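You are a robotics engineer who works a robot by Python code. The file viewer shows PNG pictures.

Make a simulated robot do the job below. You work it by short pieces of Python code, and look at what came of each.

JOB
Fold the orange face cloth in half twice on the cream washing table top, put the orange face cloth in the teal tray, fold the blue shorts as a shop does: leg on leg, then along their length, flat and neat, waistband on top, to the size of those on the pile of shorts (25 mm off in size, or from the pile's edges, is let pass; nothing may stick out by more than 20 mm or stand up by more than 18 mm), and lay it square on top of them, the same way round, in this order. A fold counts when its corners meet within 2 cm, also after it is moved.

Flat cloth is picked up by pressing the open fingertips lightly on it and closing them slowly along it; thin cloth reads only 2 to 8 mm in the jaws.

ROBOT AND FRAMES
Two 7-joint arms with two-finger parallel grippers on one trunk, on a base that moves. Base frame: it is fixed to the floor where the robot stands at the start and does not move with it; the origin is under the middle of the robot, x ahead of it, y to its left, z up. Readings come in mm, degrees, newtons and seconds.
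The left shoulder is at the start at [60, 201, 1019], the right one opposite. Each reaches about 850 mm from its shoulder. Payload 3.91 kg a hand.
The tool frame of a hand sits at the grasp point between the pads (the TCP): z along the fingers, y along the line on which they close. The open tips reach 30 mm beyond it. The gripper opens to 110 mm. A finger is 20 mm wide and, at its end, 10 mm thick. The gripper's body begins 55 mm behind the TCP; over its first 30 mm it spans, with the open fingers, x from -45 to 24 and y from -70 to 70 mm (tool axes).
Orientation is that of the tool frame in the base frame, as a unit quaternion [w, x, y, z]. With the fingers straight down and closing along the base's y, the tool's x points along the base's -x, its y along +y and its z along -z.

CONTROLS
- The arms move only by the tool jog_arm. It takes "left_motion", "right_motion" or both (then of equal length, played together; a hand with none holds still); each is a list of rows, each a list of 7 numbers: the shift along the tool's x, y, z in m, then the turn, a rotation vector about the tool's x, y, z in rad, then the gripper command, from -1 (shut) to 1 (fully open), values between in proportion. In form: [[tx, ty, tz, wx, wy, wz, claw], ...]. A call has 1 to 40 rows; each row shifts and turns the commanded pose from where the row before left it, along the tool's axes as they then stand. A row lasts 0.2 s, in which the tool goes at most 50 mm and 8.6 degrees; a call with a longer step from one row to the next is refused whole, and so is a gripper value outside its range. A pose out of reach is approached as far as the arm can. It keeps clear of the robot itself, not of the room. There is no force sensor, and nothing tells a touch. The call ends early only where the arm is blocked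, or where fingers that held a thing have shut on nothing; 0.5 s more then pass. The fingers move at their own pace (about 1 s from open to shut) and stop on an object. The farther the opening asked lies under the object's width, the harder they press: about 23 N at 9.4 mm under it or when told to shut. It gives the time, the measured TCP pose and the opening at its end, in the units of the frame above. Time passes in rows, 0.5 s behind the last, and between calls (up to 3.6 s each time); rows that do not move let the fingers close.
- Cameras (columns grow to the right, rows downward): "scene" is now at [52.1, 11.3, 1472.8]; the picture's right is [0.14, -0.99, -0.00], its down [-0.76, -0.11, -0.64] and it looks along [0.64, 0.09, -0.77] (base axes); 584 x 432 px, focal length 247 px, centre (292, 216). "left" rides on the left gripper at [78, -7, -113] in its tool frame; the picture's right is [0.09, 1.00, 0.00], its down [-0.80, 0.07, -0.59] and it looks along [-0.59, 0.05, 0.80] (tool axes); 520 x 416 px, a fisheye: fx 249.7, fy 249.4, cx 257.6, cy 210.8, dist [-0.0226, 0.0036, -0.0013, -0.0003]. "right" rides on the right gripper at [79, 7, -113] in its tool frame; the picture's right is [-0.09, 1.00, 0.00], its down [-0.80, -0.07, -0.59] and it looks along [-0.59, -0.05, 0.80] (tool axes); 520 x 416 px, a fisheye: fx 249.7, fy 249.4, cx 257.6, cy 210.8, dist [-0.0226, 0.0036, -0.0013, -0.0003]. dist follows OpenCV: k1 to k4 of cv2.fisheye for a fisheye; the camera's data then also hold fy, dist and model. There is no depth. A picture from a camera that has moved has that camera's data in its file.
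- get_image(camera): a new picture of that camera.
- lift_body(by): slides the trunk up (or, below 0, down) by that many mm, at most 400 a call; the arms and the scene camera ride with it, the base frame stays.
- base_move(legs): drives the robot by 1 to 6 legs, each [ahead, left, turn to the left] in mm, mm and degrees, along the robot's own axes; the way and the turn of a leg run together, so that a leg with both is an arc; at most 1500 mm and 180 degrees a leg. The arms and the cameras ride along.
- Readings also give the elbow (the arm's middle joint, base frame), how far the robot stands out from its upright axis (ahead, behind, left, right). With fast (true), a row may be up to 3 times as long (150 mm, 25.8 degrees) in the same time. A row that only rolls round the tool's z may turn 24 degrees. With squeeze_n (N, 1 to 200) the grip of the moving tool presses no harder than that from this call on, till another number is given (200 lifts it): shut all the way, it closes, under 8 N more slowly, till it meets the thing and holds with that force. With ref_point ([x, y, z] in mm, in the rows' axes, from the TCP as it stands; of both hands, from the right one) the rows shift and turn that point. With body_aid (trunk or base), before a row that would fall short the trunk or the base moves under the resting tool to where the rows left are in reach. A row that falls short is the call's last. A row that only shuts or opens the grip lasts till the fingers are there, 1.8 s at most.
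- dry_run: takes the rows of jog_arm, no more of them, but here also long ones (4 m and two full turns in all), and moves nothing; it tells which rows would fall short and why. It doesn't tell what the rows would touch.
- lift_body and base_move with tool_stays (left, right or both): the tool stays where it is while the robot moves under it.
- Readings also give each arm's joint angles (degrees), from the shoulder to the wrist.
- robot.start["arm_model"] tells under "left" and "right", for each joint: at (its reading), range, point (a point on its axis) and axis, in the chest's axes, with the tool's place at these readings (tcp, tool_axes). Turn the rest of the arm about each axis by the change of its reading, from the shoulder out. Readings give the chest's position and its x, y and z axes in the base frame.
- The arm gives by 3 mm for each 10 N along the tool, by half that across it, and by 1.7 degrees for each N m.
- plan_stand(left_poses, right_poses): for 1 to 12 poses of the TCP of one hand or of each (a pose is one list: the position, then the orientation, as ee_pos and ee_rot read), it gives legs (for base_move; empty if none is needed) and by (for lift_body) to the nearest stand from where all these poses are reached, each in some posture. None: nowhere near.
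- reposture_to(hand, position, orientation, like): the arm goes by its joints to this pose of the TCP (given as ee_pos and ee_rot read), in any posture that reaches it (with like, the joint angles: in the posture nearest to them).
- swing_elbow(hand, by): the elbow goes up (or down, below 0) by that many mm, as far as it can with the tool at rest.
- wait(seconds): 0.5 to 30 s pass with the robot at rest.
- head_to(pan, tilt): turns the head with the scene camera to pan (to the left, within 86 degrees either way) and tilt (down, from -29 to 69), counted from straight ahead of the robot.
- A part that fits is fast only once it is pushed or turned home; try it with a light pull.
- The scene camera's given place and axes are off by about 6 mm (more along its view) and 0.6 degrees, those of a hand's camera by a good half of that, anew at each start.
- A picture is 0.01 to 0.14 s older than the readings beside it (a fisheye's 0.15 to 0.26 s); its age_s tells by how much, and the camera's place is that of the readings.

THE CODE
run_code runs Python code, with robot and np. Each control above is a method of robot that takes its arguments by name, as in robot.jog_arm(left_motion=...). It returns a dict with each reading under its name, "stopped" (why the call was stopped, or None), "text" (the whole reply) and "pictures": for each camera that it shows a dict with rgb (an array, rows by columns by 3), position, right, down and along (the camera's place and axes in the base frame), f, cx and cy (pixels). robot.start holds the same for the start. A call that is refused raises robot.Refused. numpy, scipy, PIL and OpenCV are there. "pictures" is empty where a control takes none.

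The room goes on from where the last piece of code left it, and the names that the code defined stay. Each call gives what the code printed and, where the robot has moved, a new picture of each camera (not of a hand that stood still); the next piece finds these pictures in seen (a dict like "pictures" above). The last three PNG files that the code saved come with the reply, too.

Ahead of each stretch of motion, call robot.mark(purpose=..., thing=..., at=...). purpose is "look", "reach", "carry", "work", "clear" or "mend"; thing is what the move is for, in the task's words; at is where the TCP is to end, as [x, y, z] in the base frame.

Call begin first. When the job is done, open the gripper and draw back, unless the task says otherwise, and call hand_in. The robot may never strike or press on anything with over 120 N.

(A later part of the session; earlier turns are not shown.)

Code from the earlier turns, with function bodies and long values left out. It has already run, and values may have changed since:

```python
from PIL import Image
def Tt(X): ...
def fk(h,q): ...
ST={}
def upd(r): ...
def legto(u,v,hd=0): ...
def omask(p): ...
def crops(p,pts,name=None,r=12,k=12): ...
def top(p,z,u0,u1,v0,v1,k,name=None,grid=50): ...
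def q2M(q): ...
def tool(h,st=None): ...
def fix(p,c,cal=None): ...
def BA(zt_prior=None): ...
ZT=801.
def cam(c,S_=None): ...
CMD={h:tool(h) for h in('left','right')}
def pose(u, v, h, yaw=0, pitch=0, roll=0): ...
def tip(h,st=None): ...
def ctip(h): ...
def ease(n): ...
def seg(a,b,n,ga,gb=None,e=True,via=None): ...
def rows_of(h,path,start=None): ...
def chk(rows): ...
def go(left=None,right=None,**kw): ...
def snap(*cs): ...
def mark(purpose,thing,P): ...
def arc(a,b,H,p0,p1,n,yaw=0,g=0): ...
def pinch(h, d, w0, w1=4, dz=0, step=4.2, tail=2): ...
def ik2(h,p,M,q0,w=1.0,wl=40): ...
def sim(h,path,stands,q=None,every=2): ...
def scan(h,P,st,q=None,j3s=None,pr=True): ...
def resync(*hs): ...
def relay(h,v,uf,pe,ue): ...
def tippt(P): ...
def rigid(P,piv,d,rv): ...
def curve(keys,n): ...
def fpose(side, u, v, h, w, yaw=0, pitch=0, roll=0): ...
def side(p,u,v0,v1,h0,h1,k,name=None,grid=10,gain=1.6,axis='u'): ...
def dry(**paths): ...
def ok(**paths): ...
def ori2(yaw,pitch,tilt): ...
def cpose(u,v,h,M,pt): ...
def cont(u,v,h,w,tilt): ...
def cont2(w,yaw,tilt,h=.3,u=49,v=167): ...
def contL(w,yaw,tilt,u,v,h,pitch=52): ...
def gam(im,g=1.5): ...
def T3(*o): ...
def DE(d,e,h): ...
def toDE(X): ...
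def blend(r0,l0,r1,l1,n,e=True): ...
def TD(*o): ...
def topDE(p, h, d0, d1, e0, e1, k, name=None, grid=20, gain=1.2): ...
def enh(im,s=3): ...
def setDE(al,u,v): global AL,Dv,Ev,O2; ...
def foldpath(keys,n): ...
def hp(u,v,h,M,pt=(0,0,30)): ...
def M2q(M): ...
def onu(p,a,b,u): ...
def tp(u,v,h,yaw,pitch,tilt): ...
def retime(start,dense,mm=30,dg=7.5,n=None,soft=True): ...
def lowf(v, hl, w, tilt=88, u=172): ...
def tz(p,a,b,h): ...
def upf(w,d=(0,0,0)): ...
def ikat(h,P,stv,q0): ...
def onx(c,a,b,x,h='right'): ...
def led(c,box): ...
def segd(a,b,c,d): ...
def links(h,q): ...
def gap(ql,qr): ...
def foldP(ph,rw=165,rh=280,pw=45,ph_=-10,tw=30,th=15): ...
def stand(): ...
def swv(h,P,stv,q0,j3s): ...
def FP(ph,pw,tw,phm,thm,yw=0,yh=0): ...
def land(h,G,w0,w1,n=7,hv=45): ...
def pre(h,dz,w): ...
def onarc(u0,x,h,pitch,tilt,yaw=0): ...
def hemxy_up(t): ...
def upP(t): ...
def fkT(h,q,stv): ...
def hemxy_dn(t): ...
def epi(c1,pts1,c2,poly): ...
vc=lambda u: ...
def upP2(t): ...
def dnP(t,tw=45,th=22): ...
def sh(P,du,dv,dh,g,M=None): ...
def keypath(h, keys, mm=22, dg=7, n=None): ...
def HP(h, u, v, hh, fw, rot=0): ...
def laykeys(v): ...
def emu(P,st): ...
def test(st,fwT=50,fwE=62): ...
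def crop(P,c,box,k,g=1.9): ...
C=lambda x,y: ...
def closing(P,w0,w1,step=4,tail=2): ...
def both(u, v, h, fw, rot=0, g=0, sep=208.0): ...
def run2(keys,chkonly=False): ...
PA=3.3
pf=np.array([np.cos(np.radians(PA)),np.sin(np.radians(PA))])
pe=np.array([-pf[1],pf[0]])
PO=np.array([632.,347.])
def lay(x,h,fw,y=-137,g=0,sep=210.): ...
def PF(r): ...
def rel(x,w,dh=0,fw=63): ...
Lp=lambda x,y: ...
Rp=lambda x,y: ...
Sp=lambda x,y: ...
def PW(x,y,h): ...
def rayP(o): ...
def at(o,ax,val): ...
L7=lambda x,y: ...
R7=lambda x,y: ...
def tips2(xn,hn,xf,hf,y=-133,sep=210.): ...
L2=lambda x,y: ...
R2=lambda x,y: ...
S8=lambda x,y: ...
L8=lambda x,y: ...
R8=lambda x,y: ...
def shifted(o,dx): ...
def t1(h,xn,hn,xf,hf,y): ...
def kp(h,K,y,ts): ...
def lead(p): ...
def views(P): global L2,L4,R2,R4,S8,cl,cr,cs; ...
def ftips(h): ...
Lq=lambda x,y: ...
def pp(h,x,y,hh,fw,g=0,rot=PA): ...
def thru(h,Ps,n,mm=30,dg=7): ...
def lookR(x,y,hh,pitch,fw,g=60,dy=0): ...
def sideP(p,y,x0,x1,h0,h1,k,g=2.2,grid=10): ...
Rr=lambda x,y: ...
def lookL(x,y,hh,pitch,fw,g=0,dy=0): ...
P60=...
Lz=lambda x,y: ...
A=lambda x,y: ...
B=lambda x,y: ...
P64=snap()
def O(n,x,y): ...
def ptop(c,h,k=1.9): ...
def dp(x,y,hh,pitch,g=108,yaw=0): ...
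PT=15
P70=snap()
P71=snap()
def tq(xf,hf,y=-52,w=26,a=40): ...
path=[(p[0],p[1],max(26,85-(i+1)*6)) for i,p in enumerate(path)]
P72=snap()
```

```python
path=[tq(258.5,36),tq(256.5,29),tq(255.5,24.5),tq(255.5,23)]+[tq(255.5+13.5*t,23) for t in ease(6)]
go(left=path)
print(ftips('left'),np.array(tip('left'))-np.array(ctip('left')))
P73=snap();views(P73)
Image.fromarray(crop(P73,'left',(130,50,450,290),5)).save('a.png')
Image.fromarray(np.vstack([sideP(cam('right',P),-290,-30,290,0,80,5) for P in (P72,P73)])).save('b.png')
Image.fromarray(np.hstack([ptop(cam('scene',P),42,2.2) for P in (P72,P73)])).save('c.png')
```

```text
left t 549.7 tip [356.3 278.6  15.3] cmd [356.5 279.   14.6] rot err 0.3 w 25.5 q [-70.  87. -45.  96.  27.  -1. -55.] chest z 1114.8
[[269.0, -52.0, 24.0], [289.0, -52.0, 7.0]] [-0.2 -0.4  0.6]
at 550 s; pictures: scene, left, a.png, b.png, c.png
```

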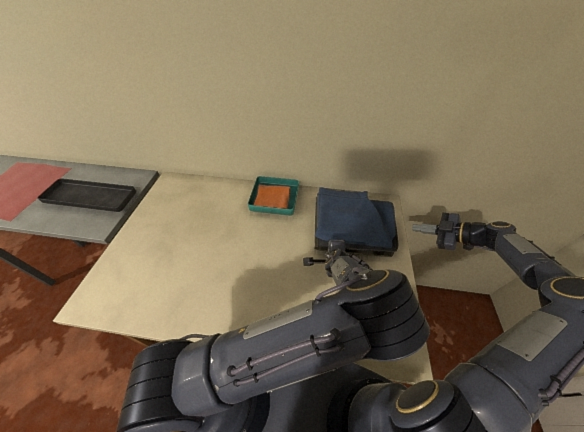

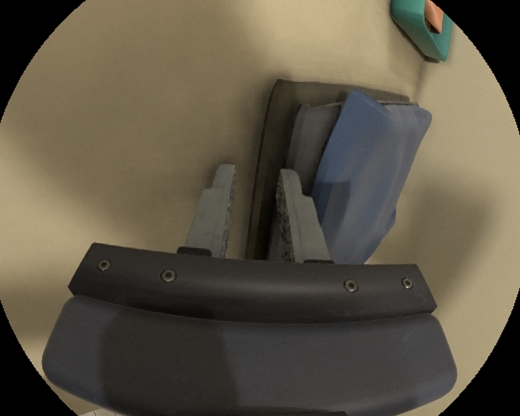

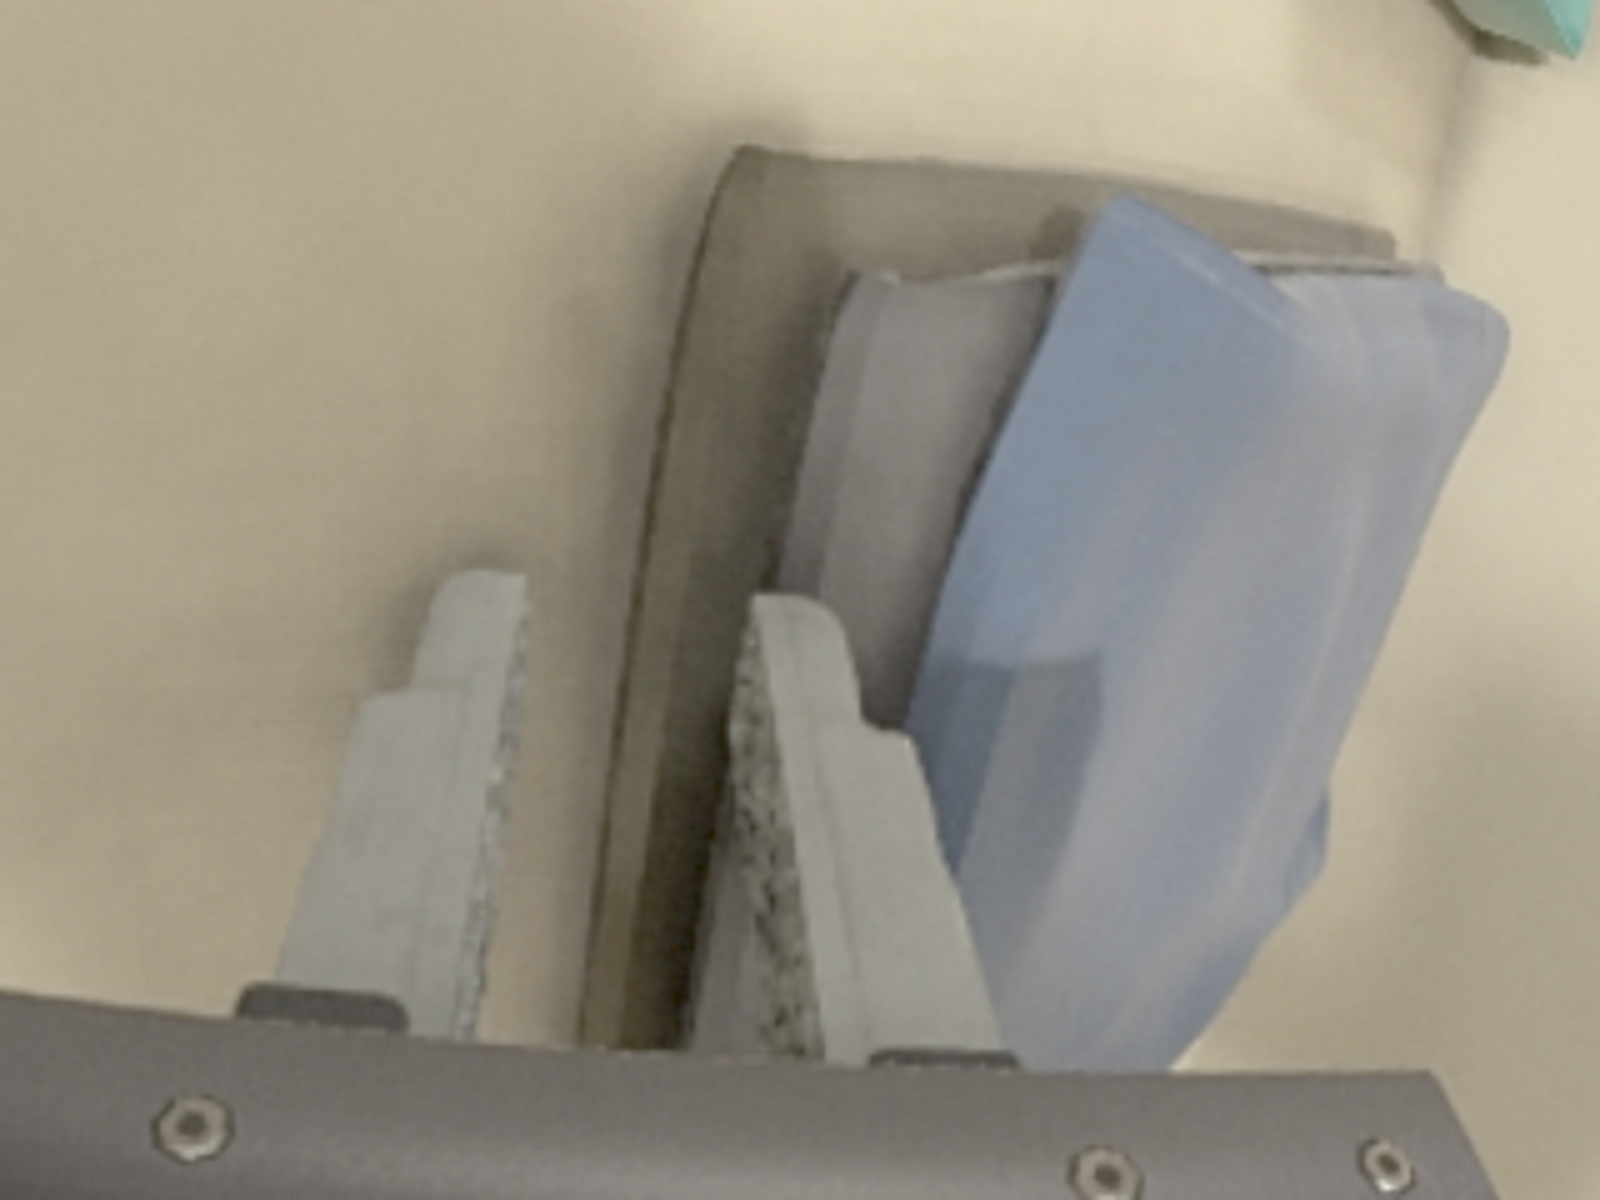

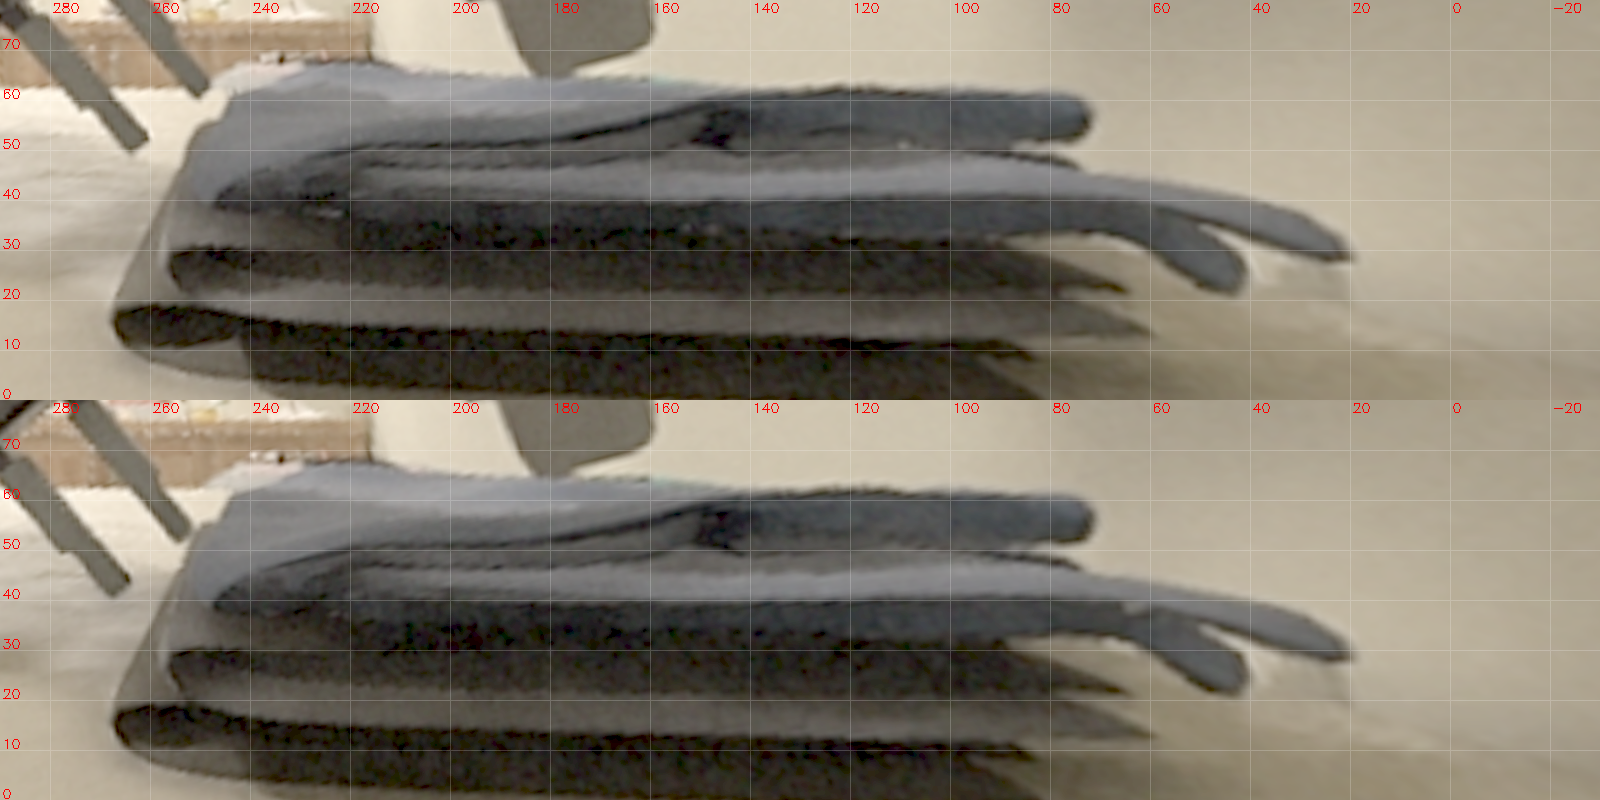

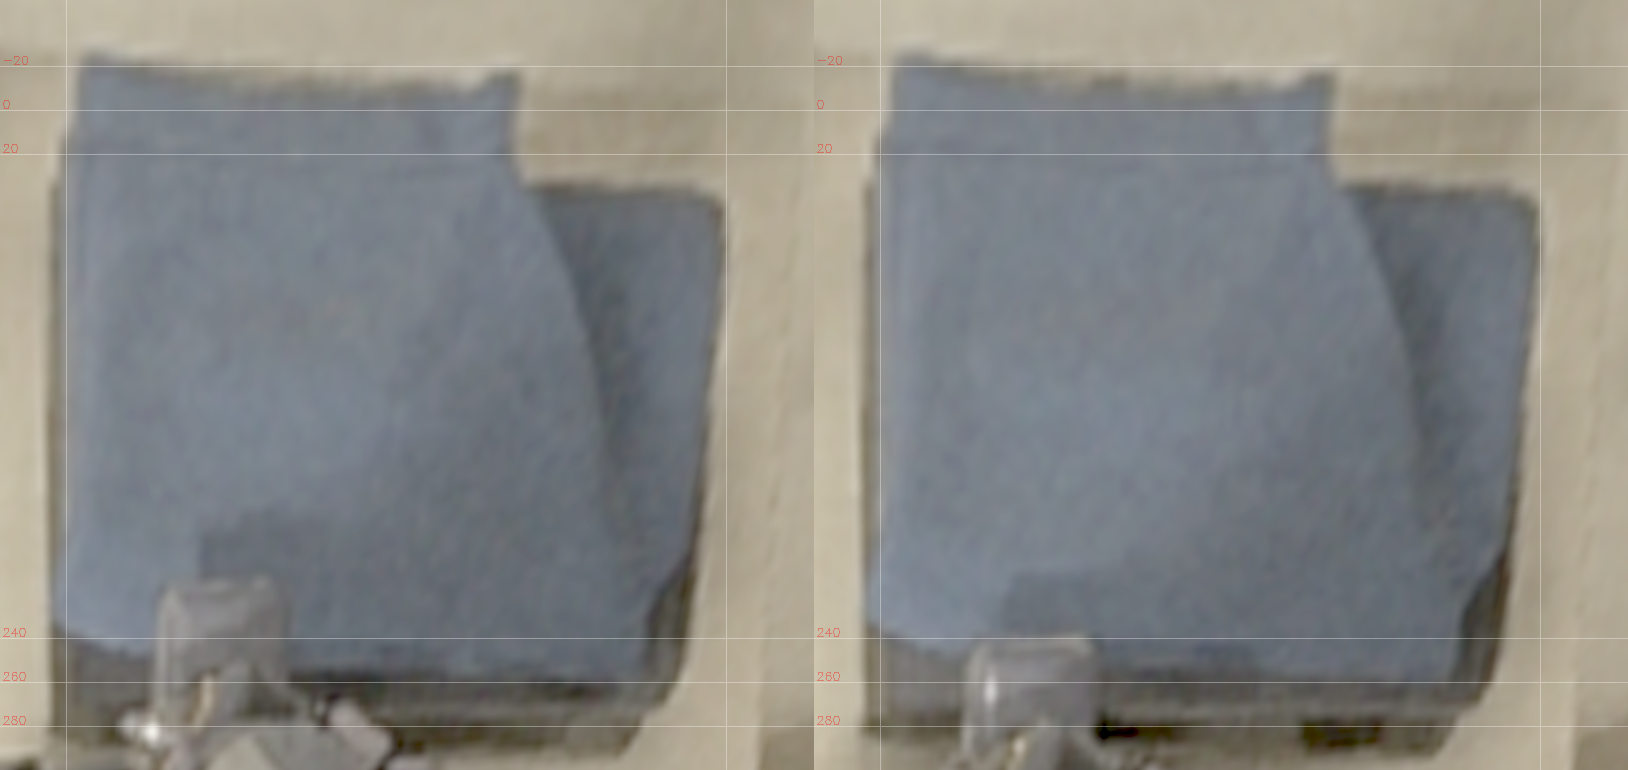

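```python
views(P73)
Image.fromarray(np.hstack([crop(P,'scene',(305,178,385,218),11,2.2) for P in (P64,P73)])).save('a.png')
Image.fromarray(np.vstack([sideP(cam('right',P),-10,-80,300,20,80,4.4) for P in (P60,P64,P72,P73)])).save('b.png')
c72,c73=cam('left',P72),cam('left',P73)
for nm,o in (('62',O(62,785,768)),('72',(c72,130+1438/5,50+295/5)),('73',(c73,130+1502/5,50+320/5))):
    print(nm,[at(o,2,h) for h in (39,42,45,48)])
for nm,o in (('62',O(62,690,697)),('72',(c72,130+1372/5,50+245/5)),('73',(c73,130+1437/5,50+266/5))):
    print('slab',nm,[at(o,2,h) for h in (22,24)])
```

```text
62 [[-23.0, -5.0, 39.0], [-9.0, -4.0, 42.0], [5.0, -2.0, 45.0], [19.0, -0.0, 48.0]]
72 [[-24.0, -6.0, 39.0], [-12.0, -5.0, 42.0], [1.0, -4.0, 45.0], [13.0, -3.0, 48.0]]
73 [[-30.0, -7.0, 39.0], [-14.0, -5.0, 42.0], [2.0, -4.0, 45.0], [18.0, -3.0, 48.0]]
slab 62 [[-7.0, 1.0, 22.0], [0.0, 2.0, 24.0]]
slab 72 [[0.0, 2.0, 22.0], [7.0, 3.0, 24.0]]
slab 73 [[2.0, 3.0, 22.0], [10.0, 3.0, 24.0]]
at 550 s; pictures: a.png, b.png
```

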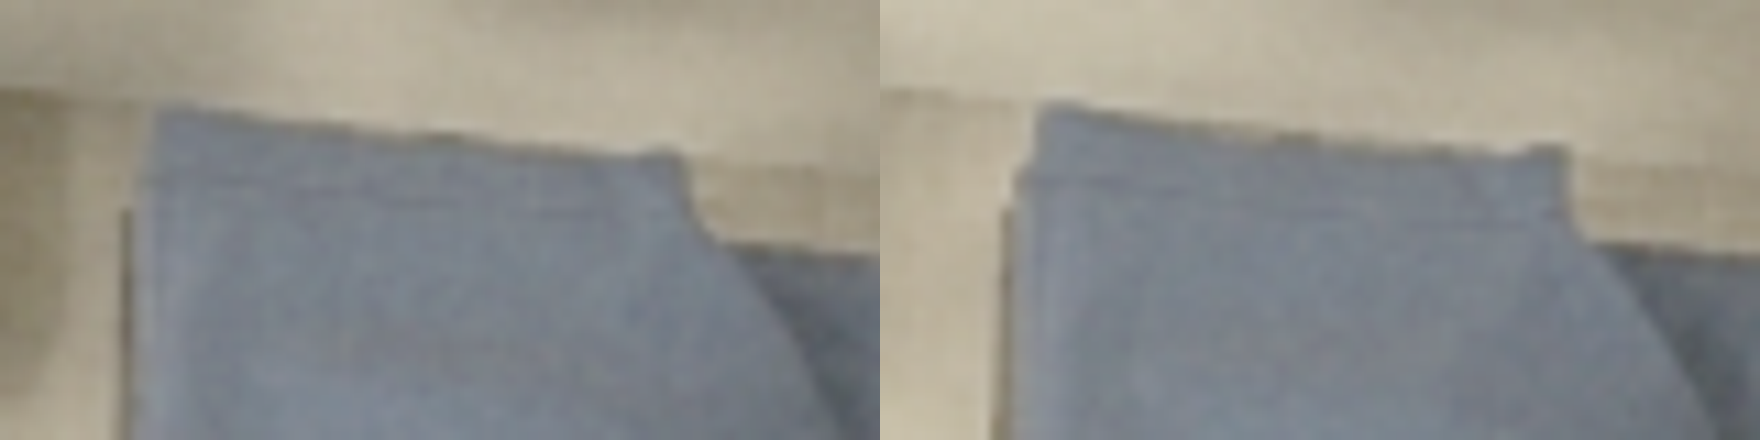

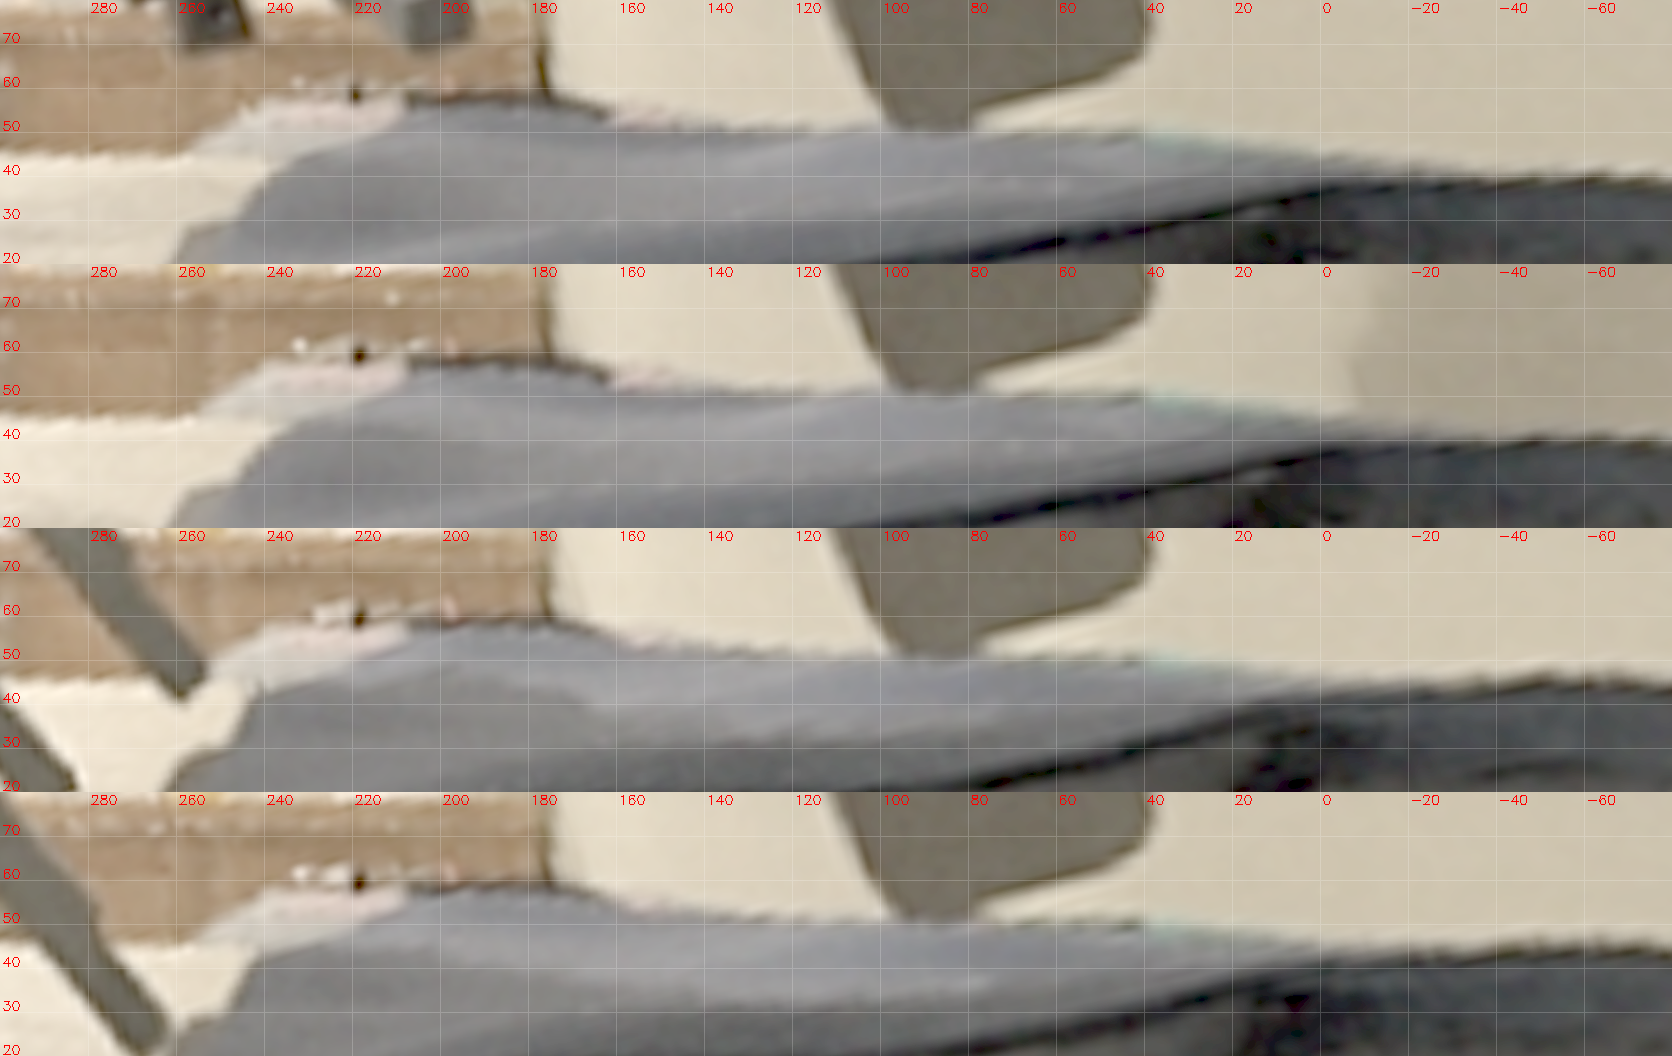

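```python
endL=(*HP('left',300,640,200,30,0),90)
pathL=thru('left',[tq(281,52,w=30),(*HP('left',325,380,140,34,PA),55),endL],17)
print(chk(rows_of('left',pathL)))
endR=(*tp(380,-70,215,90+PA,30,-35),90)
pr=thru('right',[(*tp(445,-20,130,90+PA,42,-38),30),endR],14)
pathR=[(*CMD['right'],0.)]*3+pr
print(chk(rows_of('right',pathR)))
for p,q in zip(pathL,pathR): print(np.round(Tt(tippt(p))-[0,0,ZT]),round(p[2]),np.round(Tt(tippt(q))-[0,0,ZT]),round(q[2]))
print(ok(left=pathL,right=pathR))
```

```text
(17, np.float64(28.3), np.float64(1.3))
(17, np.float64(17.8), np.float64(4.2))
[348. 277.  26.] 28 [461.   7.  76.] 0
[342. 282.  52.] 33 [461.   7.  76.] 0
[339. 298.  75.] 39 [461.   7.  76.] 0
[335. 317.  95.] 43 [461.   5.  80.] 2
[332. 338. 113.] 47 [460.   1.  89.] 7
[328. 361. 129.] 51 [457.  -3.  97.] 12
[324. 386. 143.] 56 [455.  -8. 106.] 17
[321. 411. 153.] 61 [451. -12. 115.] 22
[318. 438. 163.] 65 [448. -17. 124.] 27
[315. 464. 171.] 69 [442. -23. 135.] 34
[312. 491. 178.] 73 [435. -30. 149.] 44
[310. 519. 185.] 76 [426. -38. 162.] 54
[307. 546. 190.] 79 [416. -45. 175.] 63
[305. 574. 194.] 83 [406. -53. 187.] 71
[303. 602. 197.] 86 [395. -60. 199.] 80
[301. 630. 199.] 89 [384. -67. 211.] 87
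[300. 640. 200.] 90 [380. -70. 215.] 90
every row is in reach
True
at 550 s; pictures: scene
```

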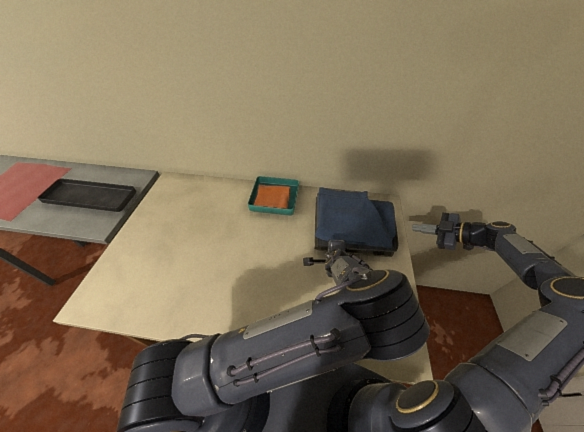

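```python
c=cam('scene',P73)
for px in ((492,291),(520,345),(450,287)):
    a,d=rayP((c,*px));X=a+d*(-ZT-a[2])/d[2];w=PO-X[0]*pf+X[1]*pe;print(px,np.round(w))
print('elbow',np.round(Tt(np.array(ST['right_elbow']))),'hand',np.round(Tt(CMD['right'][0]-250*CMD['right'][1][:,2])),np.round(Tt(endR[0]-250*endR[1][:,2])),ST['stands out'])
```

```text
(492, 291) [ 723. -866.]
(520, 345) [ 401. -904.]
(450, 287) [ 714. -598.]
elbow [  99. -120. 1136.] hand [ 353. -216. 1009.] [ 249. -218. 1215.] [650.0, 290.0, 290.0, 580.0]
at 550 s; pictures: none, as the robot has not moved
```

```python
mark('clear','blue shorts on the pile',endL)
go(left=pathL,right=pathR)
P74=snap();views(P74)
Image.fromarray(crop(P74,'scene',(235,165,415,275),9,2.0)).save('a.png')
Image.fromarray(np.hstack([crop(P74,'left',(130,0,450,280),3,2.0),crop(P74,'right',(100,0,420,280),3,2.0)])).resize((1728,756),Image.LANCZOS).save('b.png')
Image.fromarray(np.hstack([ptop(cam('scene',P74),26,2.2),ptop(cam('scene',P74),44,2.2)])).save('c.png')
```

```text
left t 553.6 tip [298.7 640.  200.4] cmd [300. 640. 200.] rot err 0.2 w 89.5 q [ -27.   15.  -44.  122.   -2.   13. -106.] chest z 1114.5
right t 553.6 tip [380.2 -70.5 211.3] cmd [380.  -70.  211.1] rot err 0.3 w 90.2 q [  60.   38.   37.   76.    7.   56. -144.] chest z 1114.5
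at 554 s; pictures: scene, right, left, a.png, b.png, c.png
```

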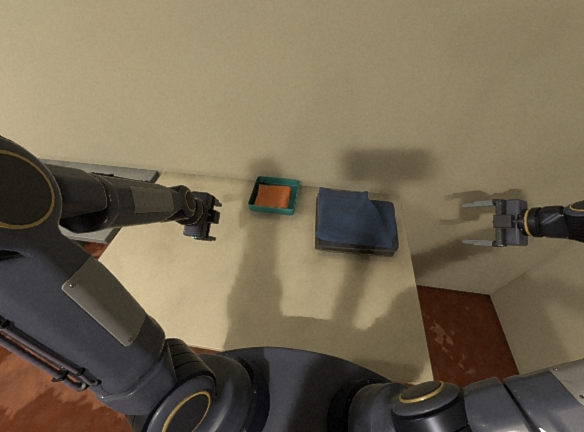

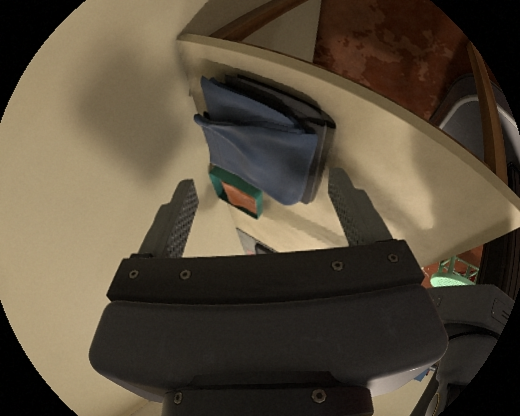

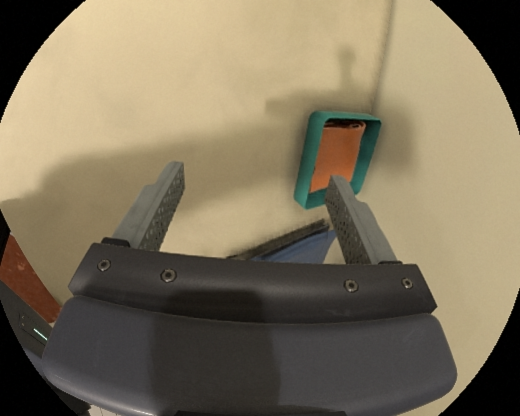

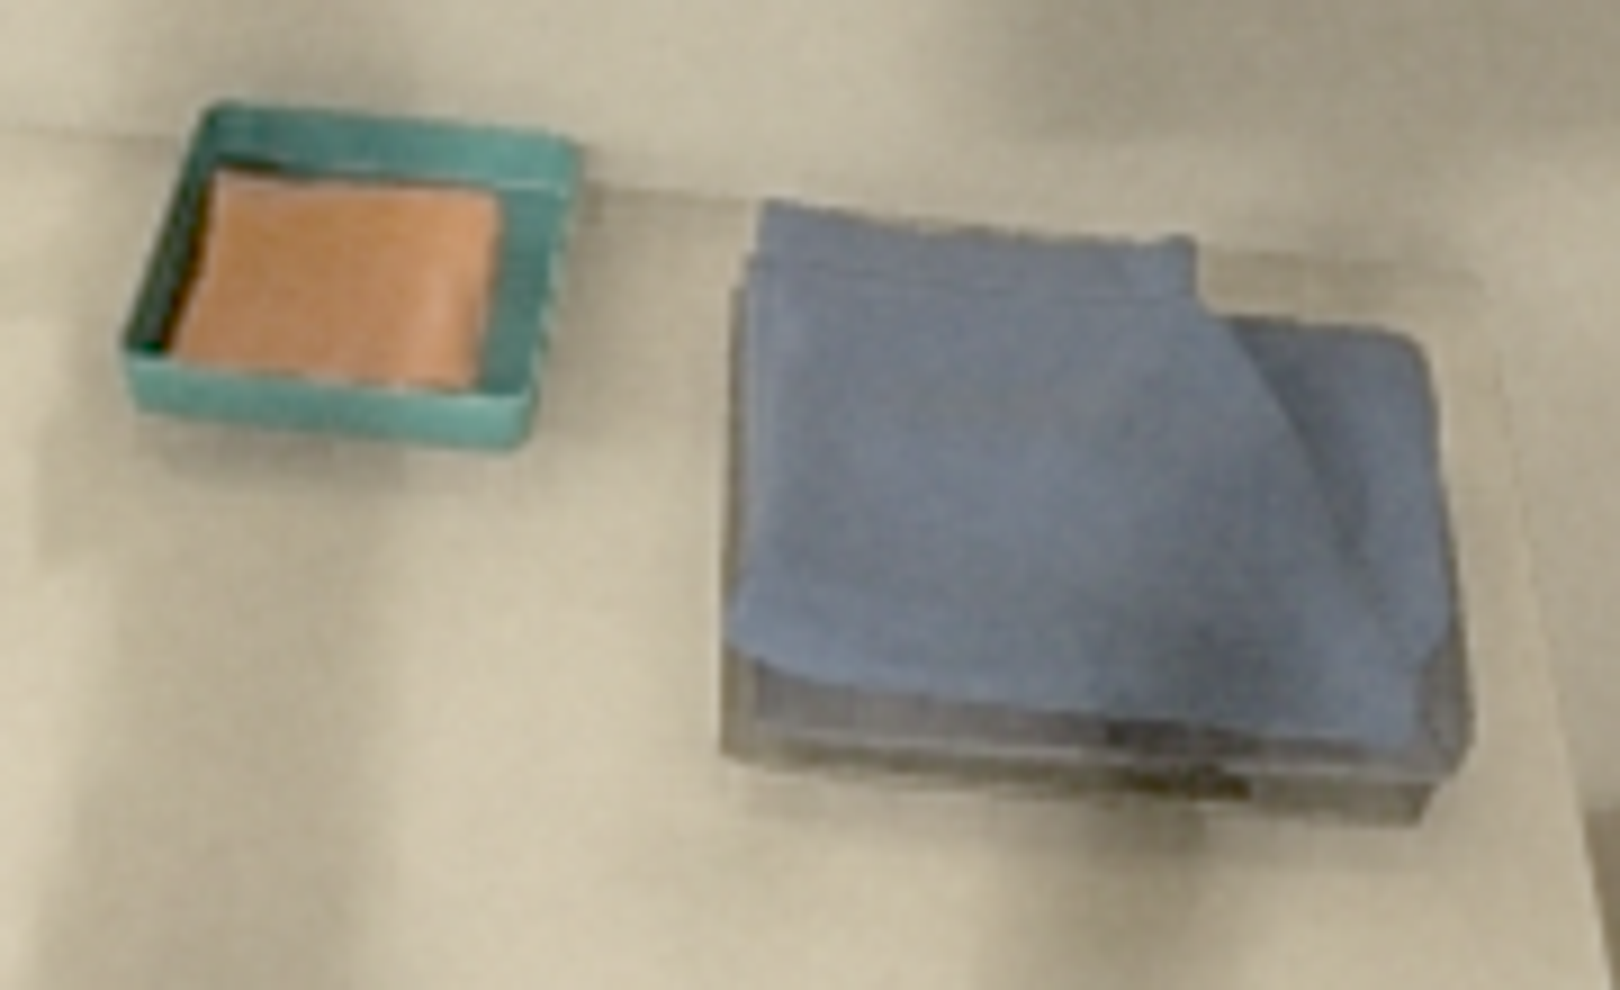

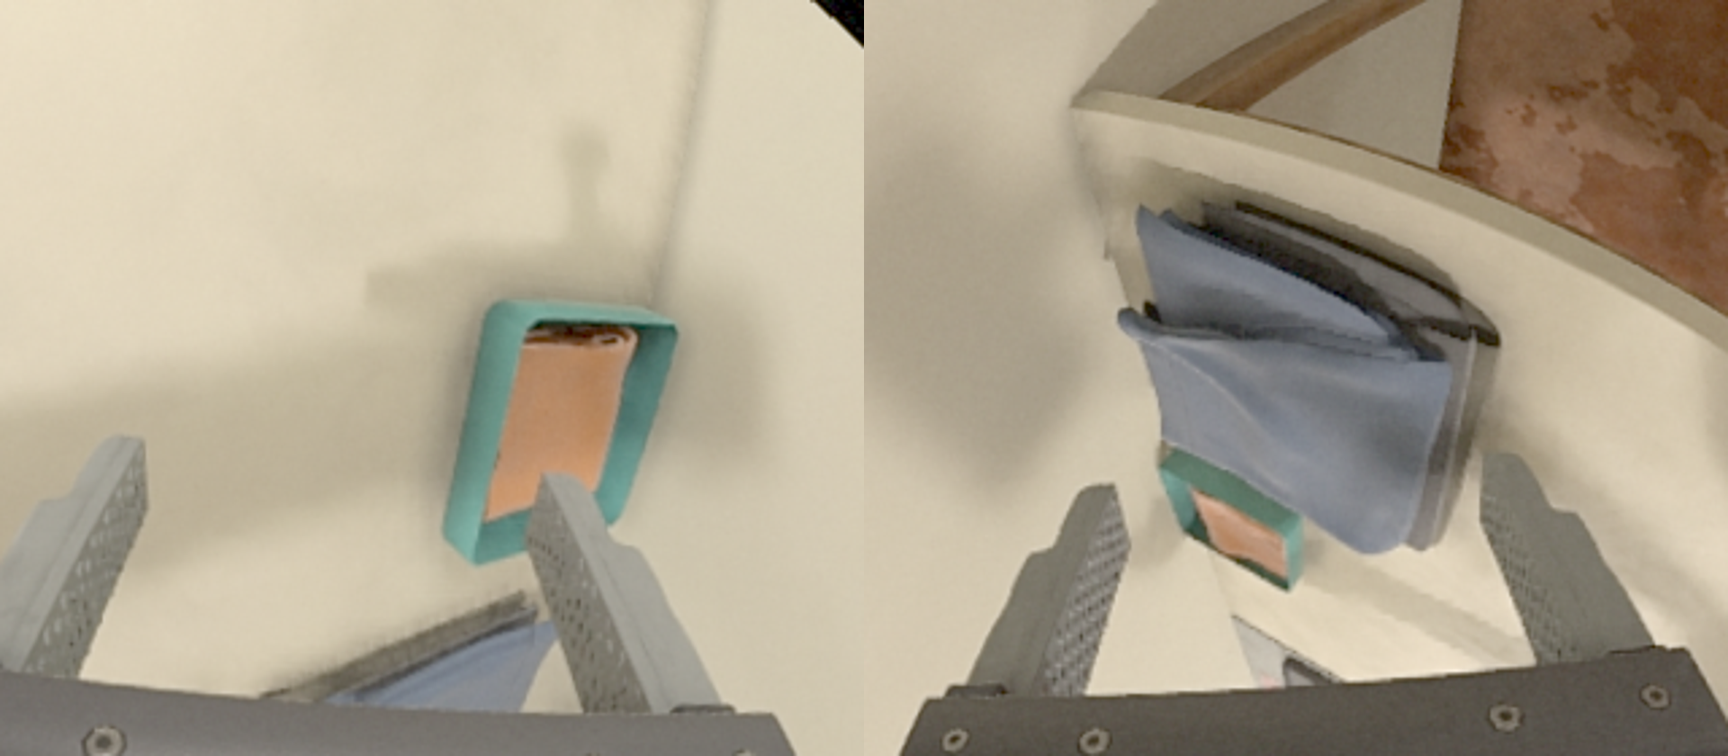

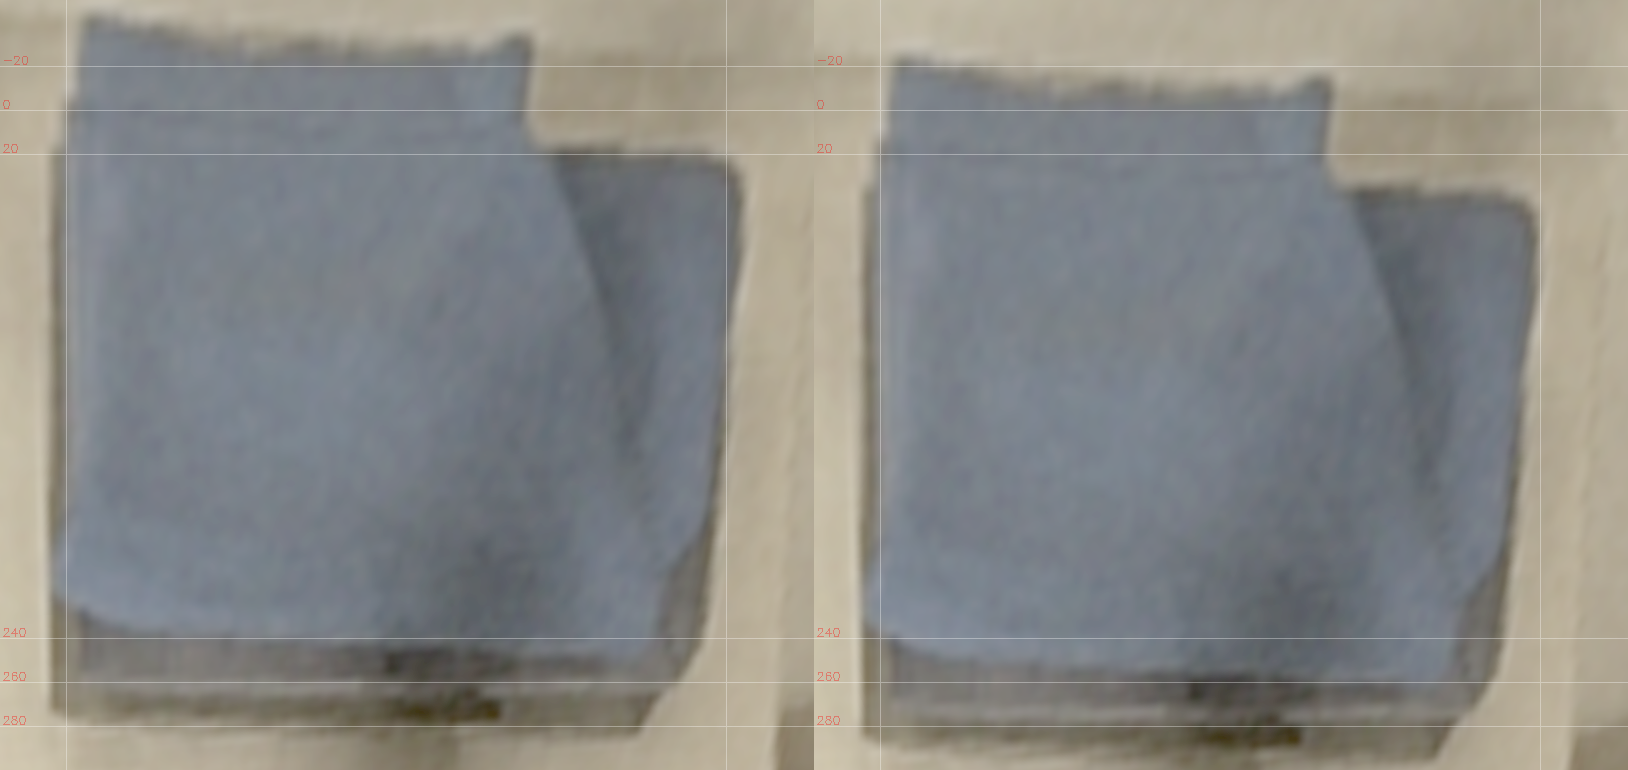

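```python
fr=[robot.get_image(camera='right')['pictures']['right'] for _ in range(6)]
PA_={'right':dict(fr[0],rgb=np.mean([f['rgb'].astype(float) for f in fr],0).astype('uint8'))}
fl=[robot.get_image(camera='left')['pictures']['left'] for _ in range(6)]
PA_['left']=dict(fl[0],rgb=np.mean([f['rgb'].astype(float) for f in fl],0).astype('uint8'))
Image.fromarray(crop(PA_,'right',(185,60,345,210),9,2.4)).save('a.png')
Image.fromarray(crop(P73,'right',(140,80,260,170),12,2.4)).save('b.png')
Image.fromarray(crop(PA_,'left',(285,100,395,240),10,2.1)).save('c.png')
```

```text
at 554 s; pictures: a.png, b.png, c.png
```

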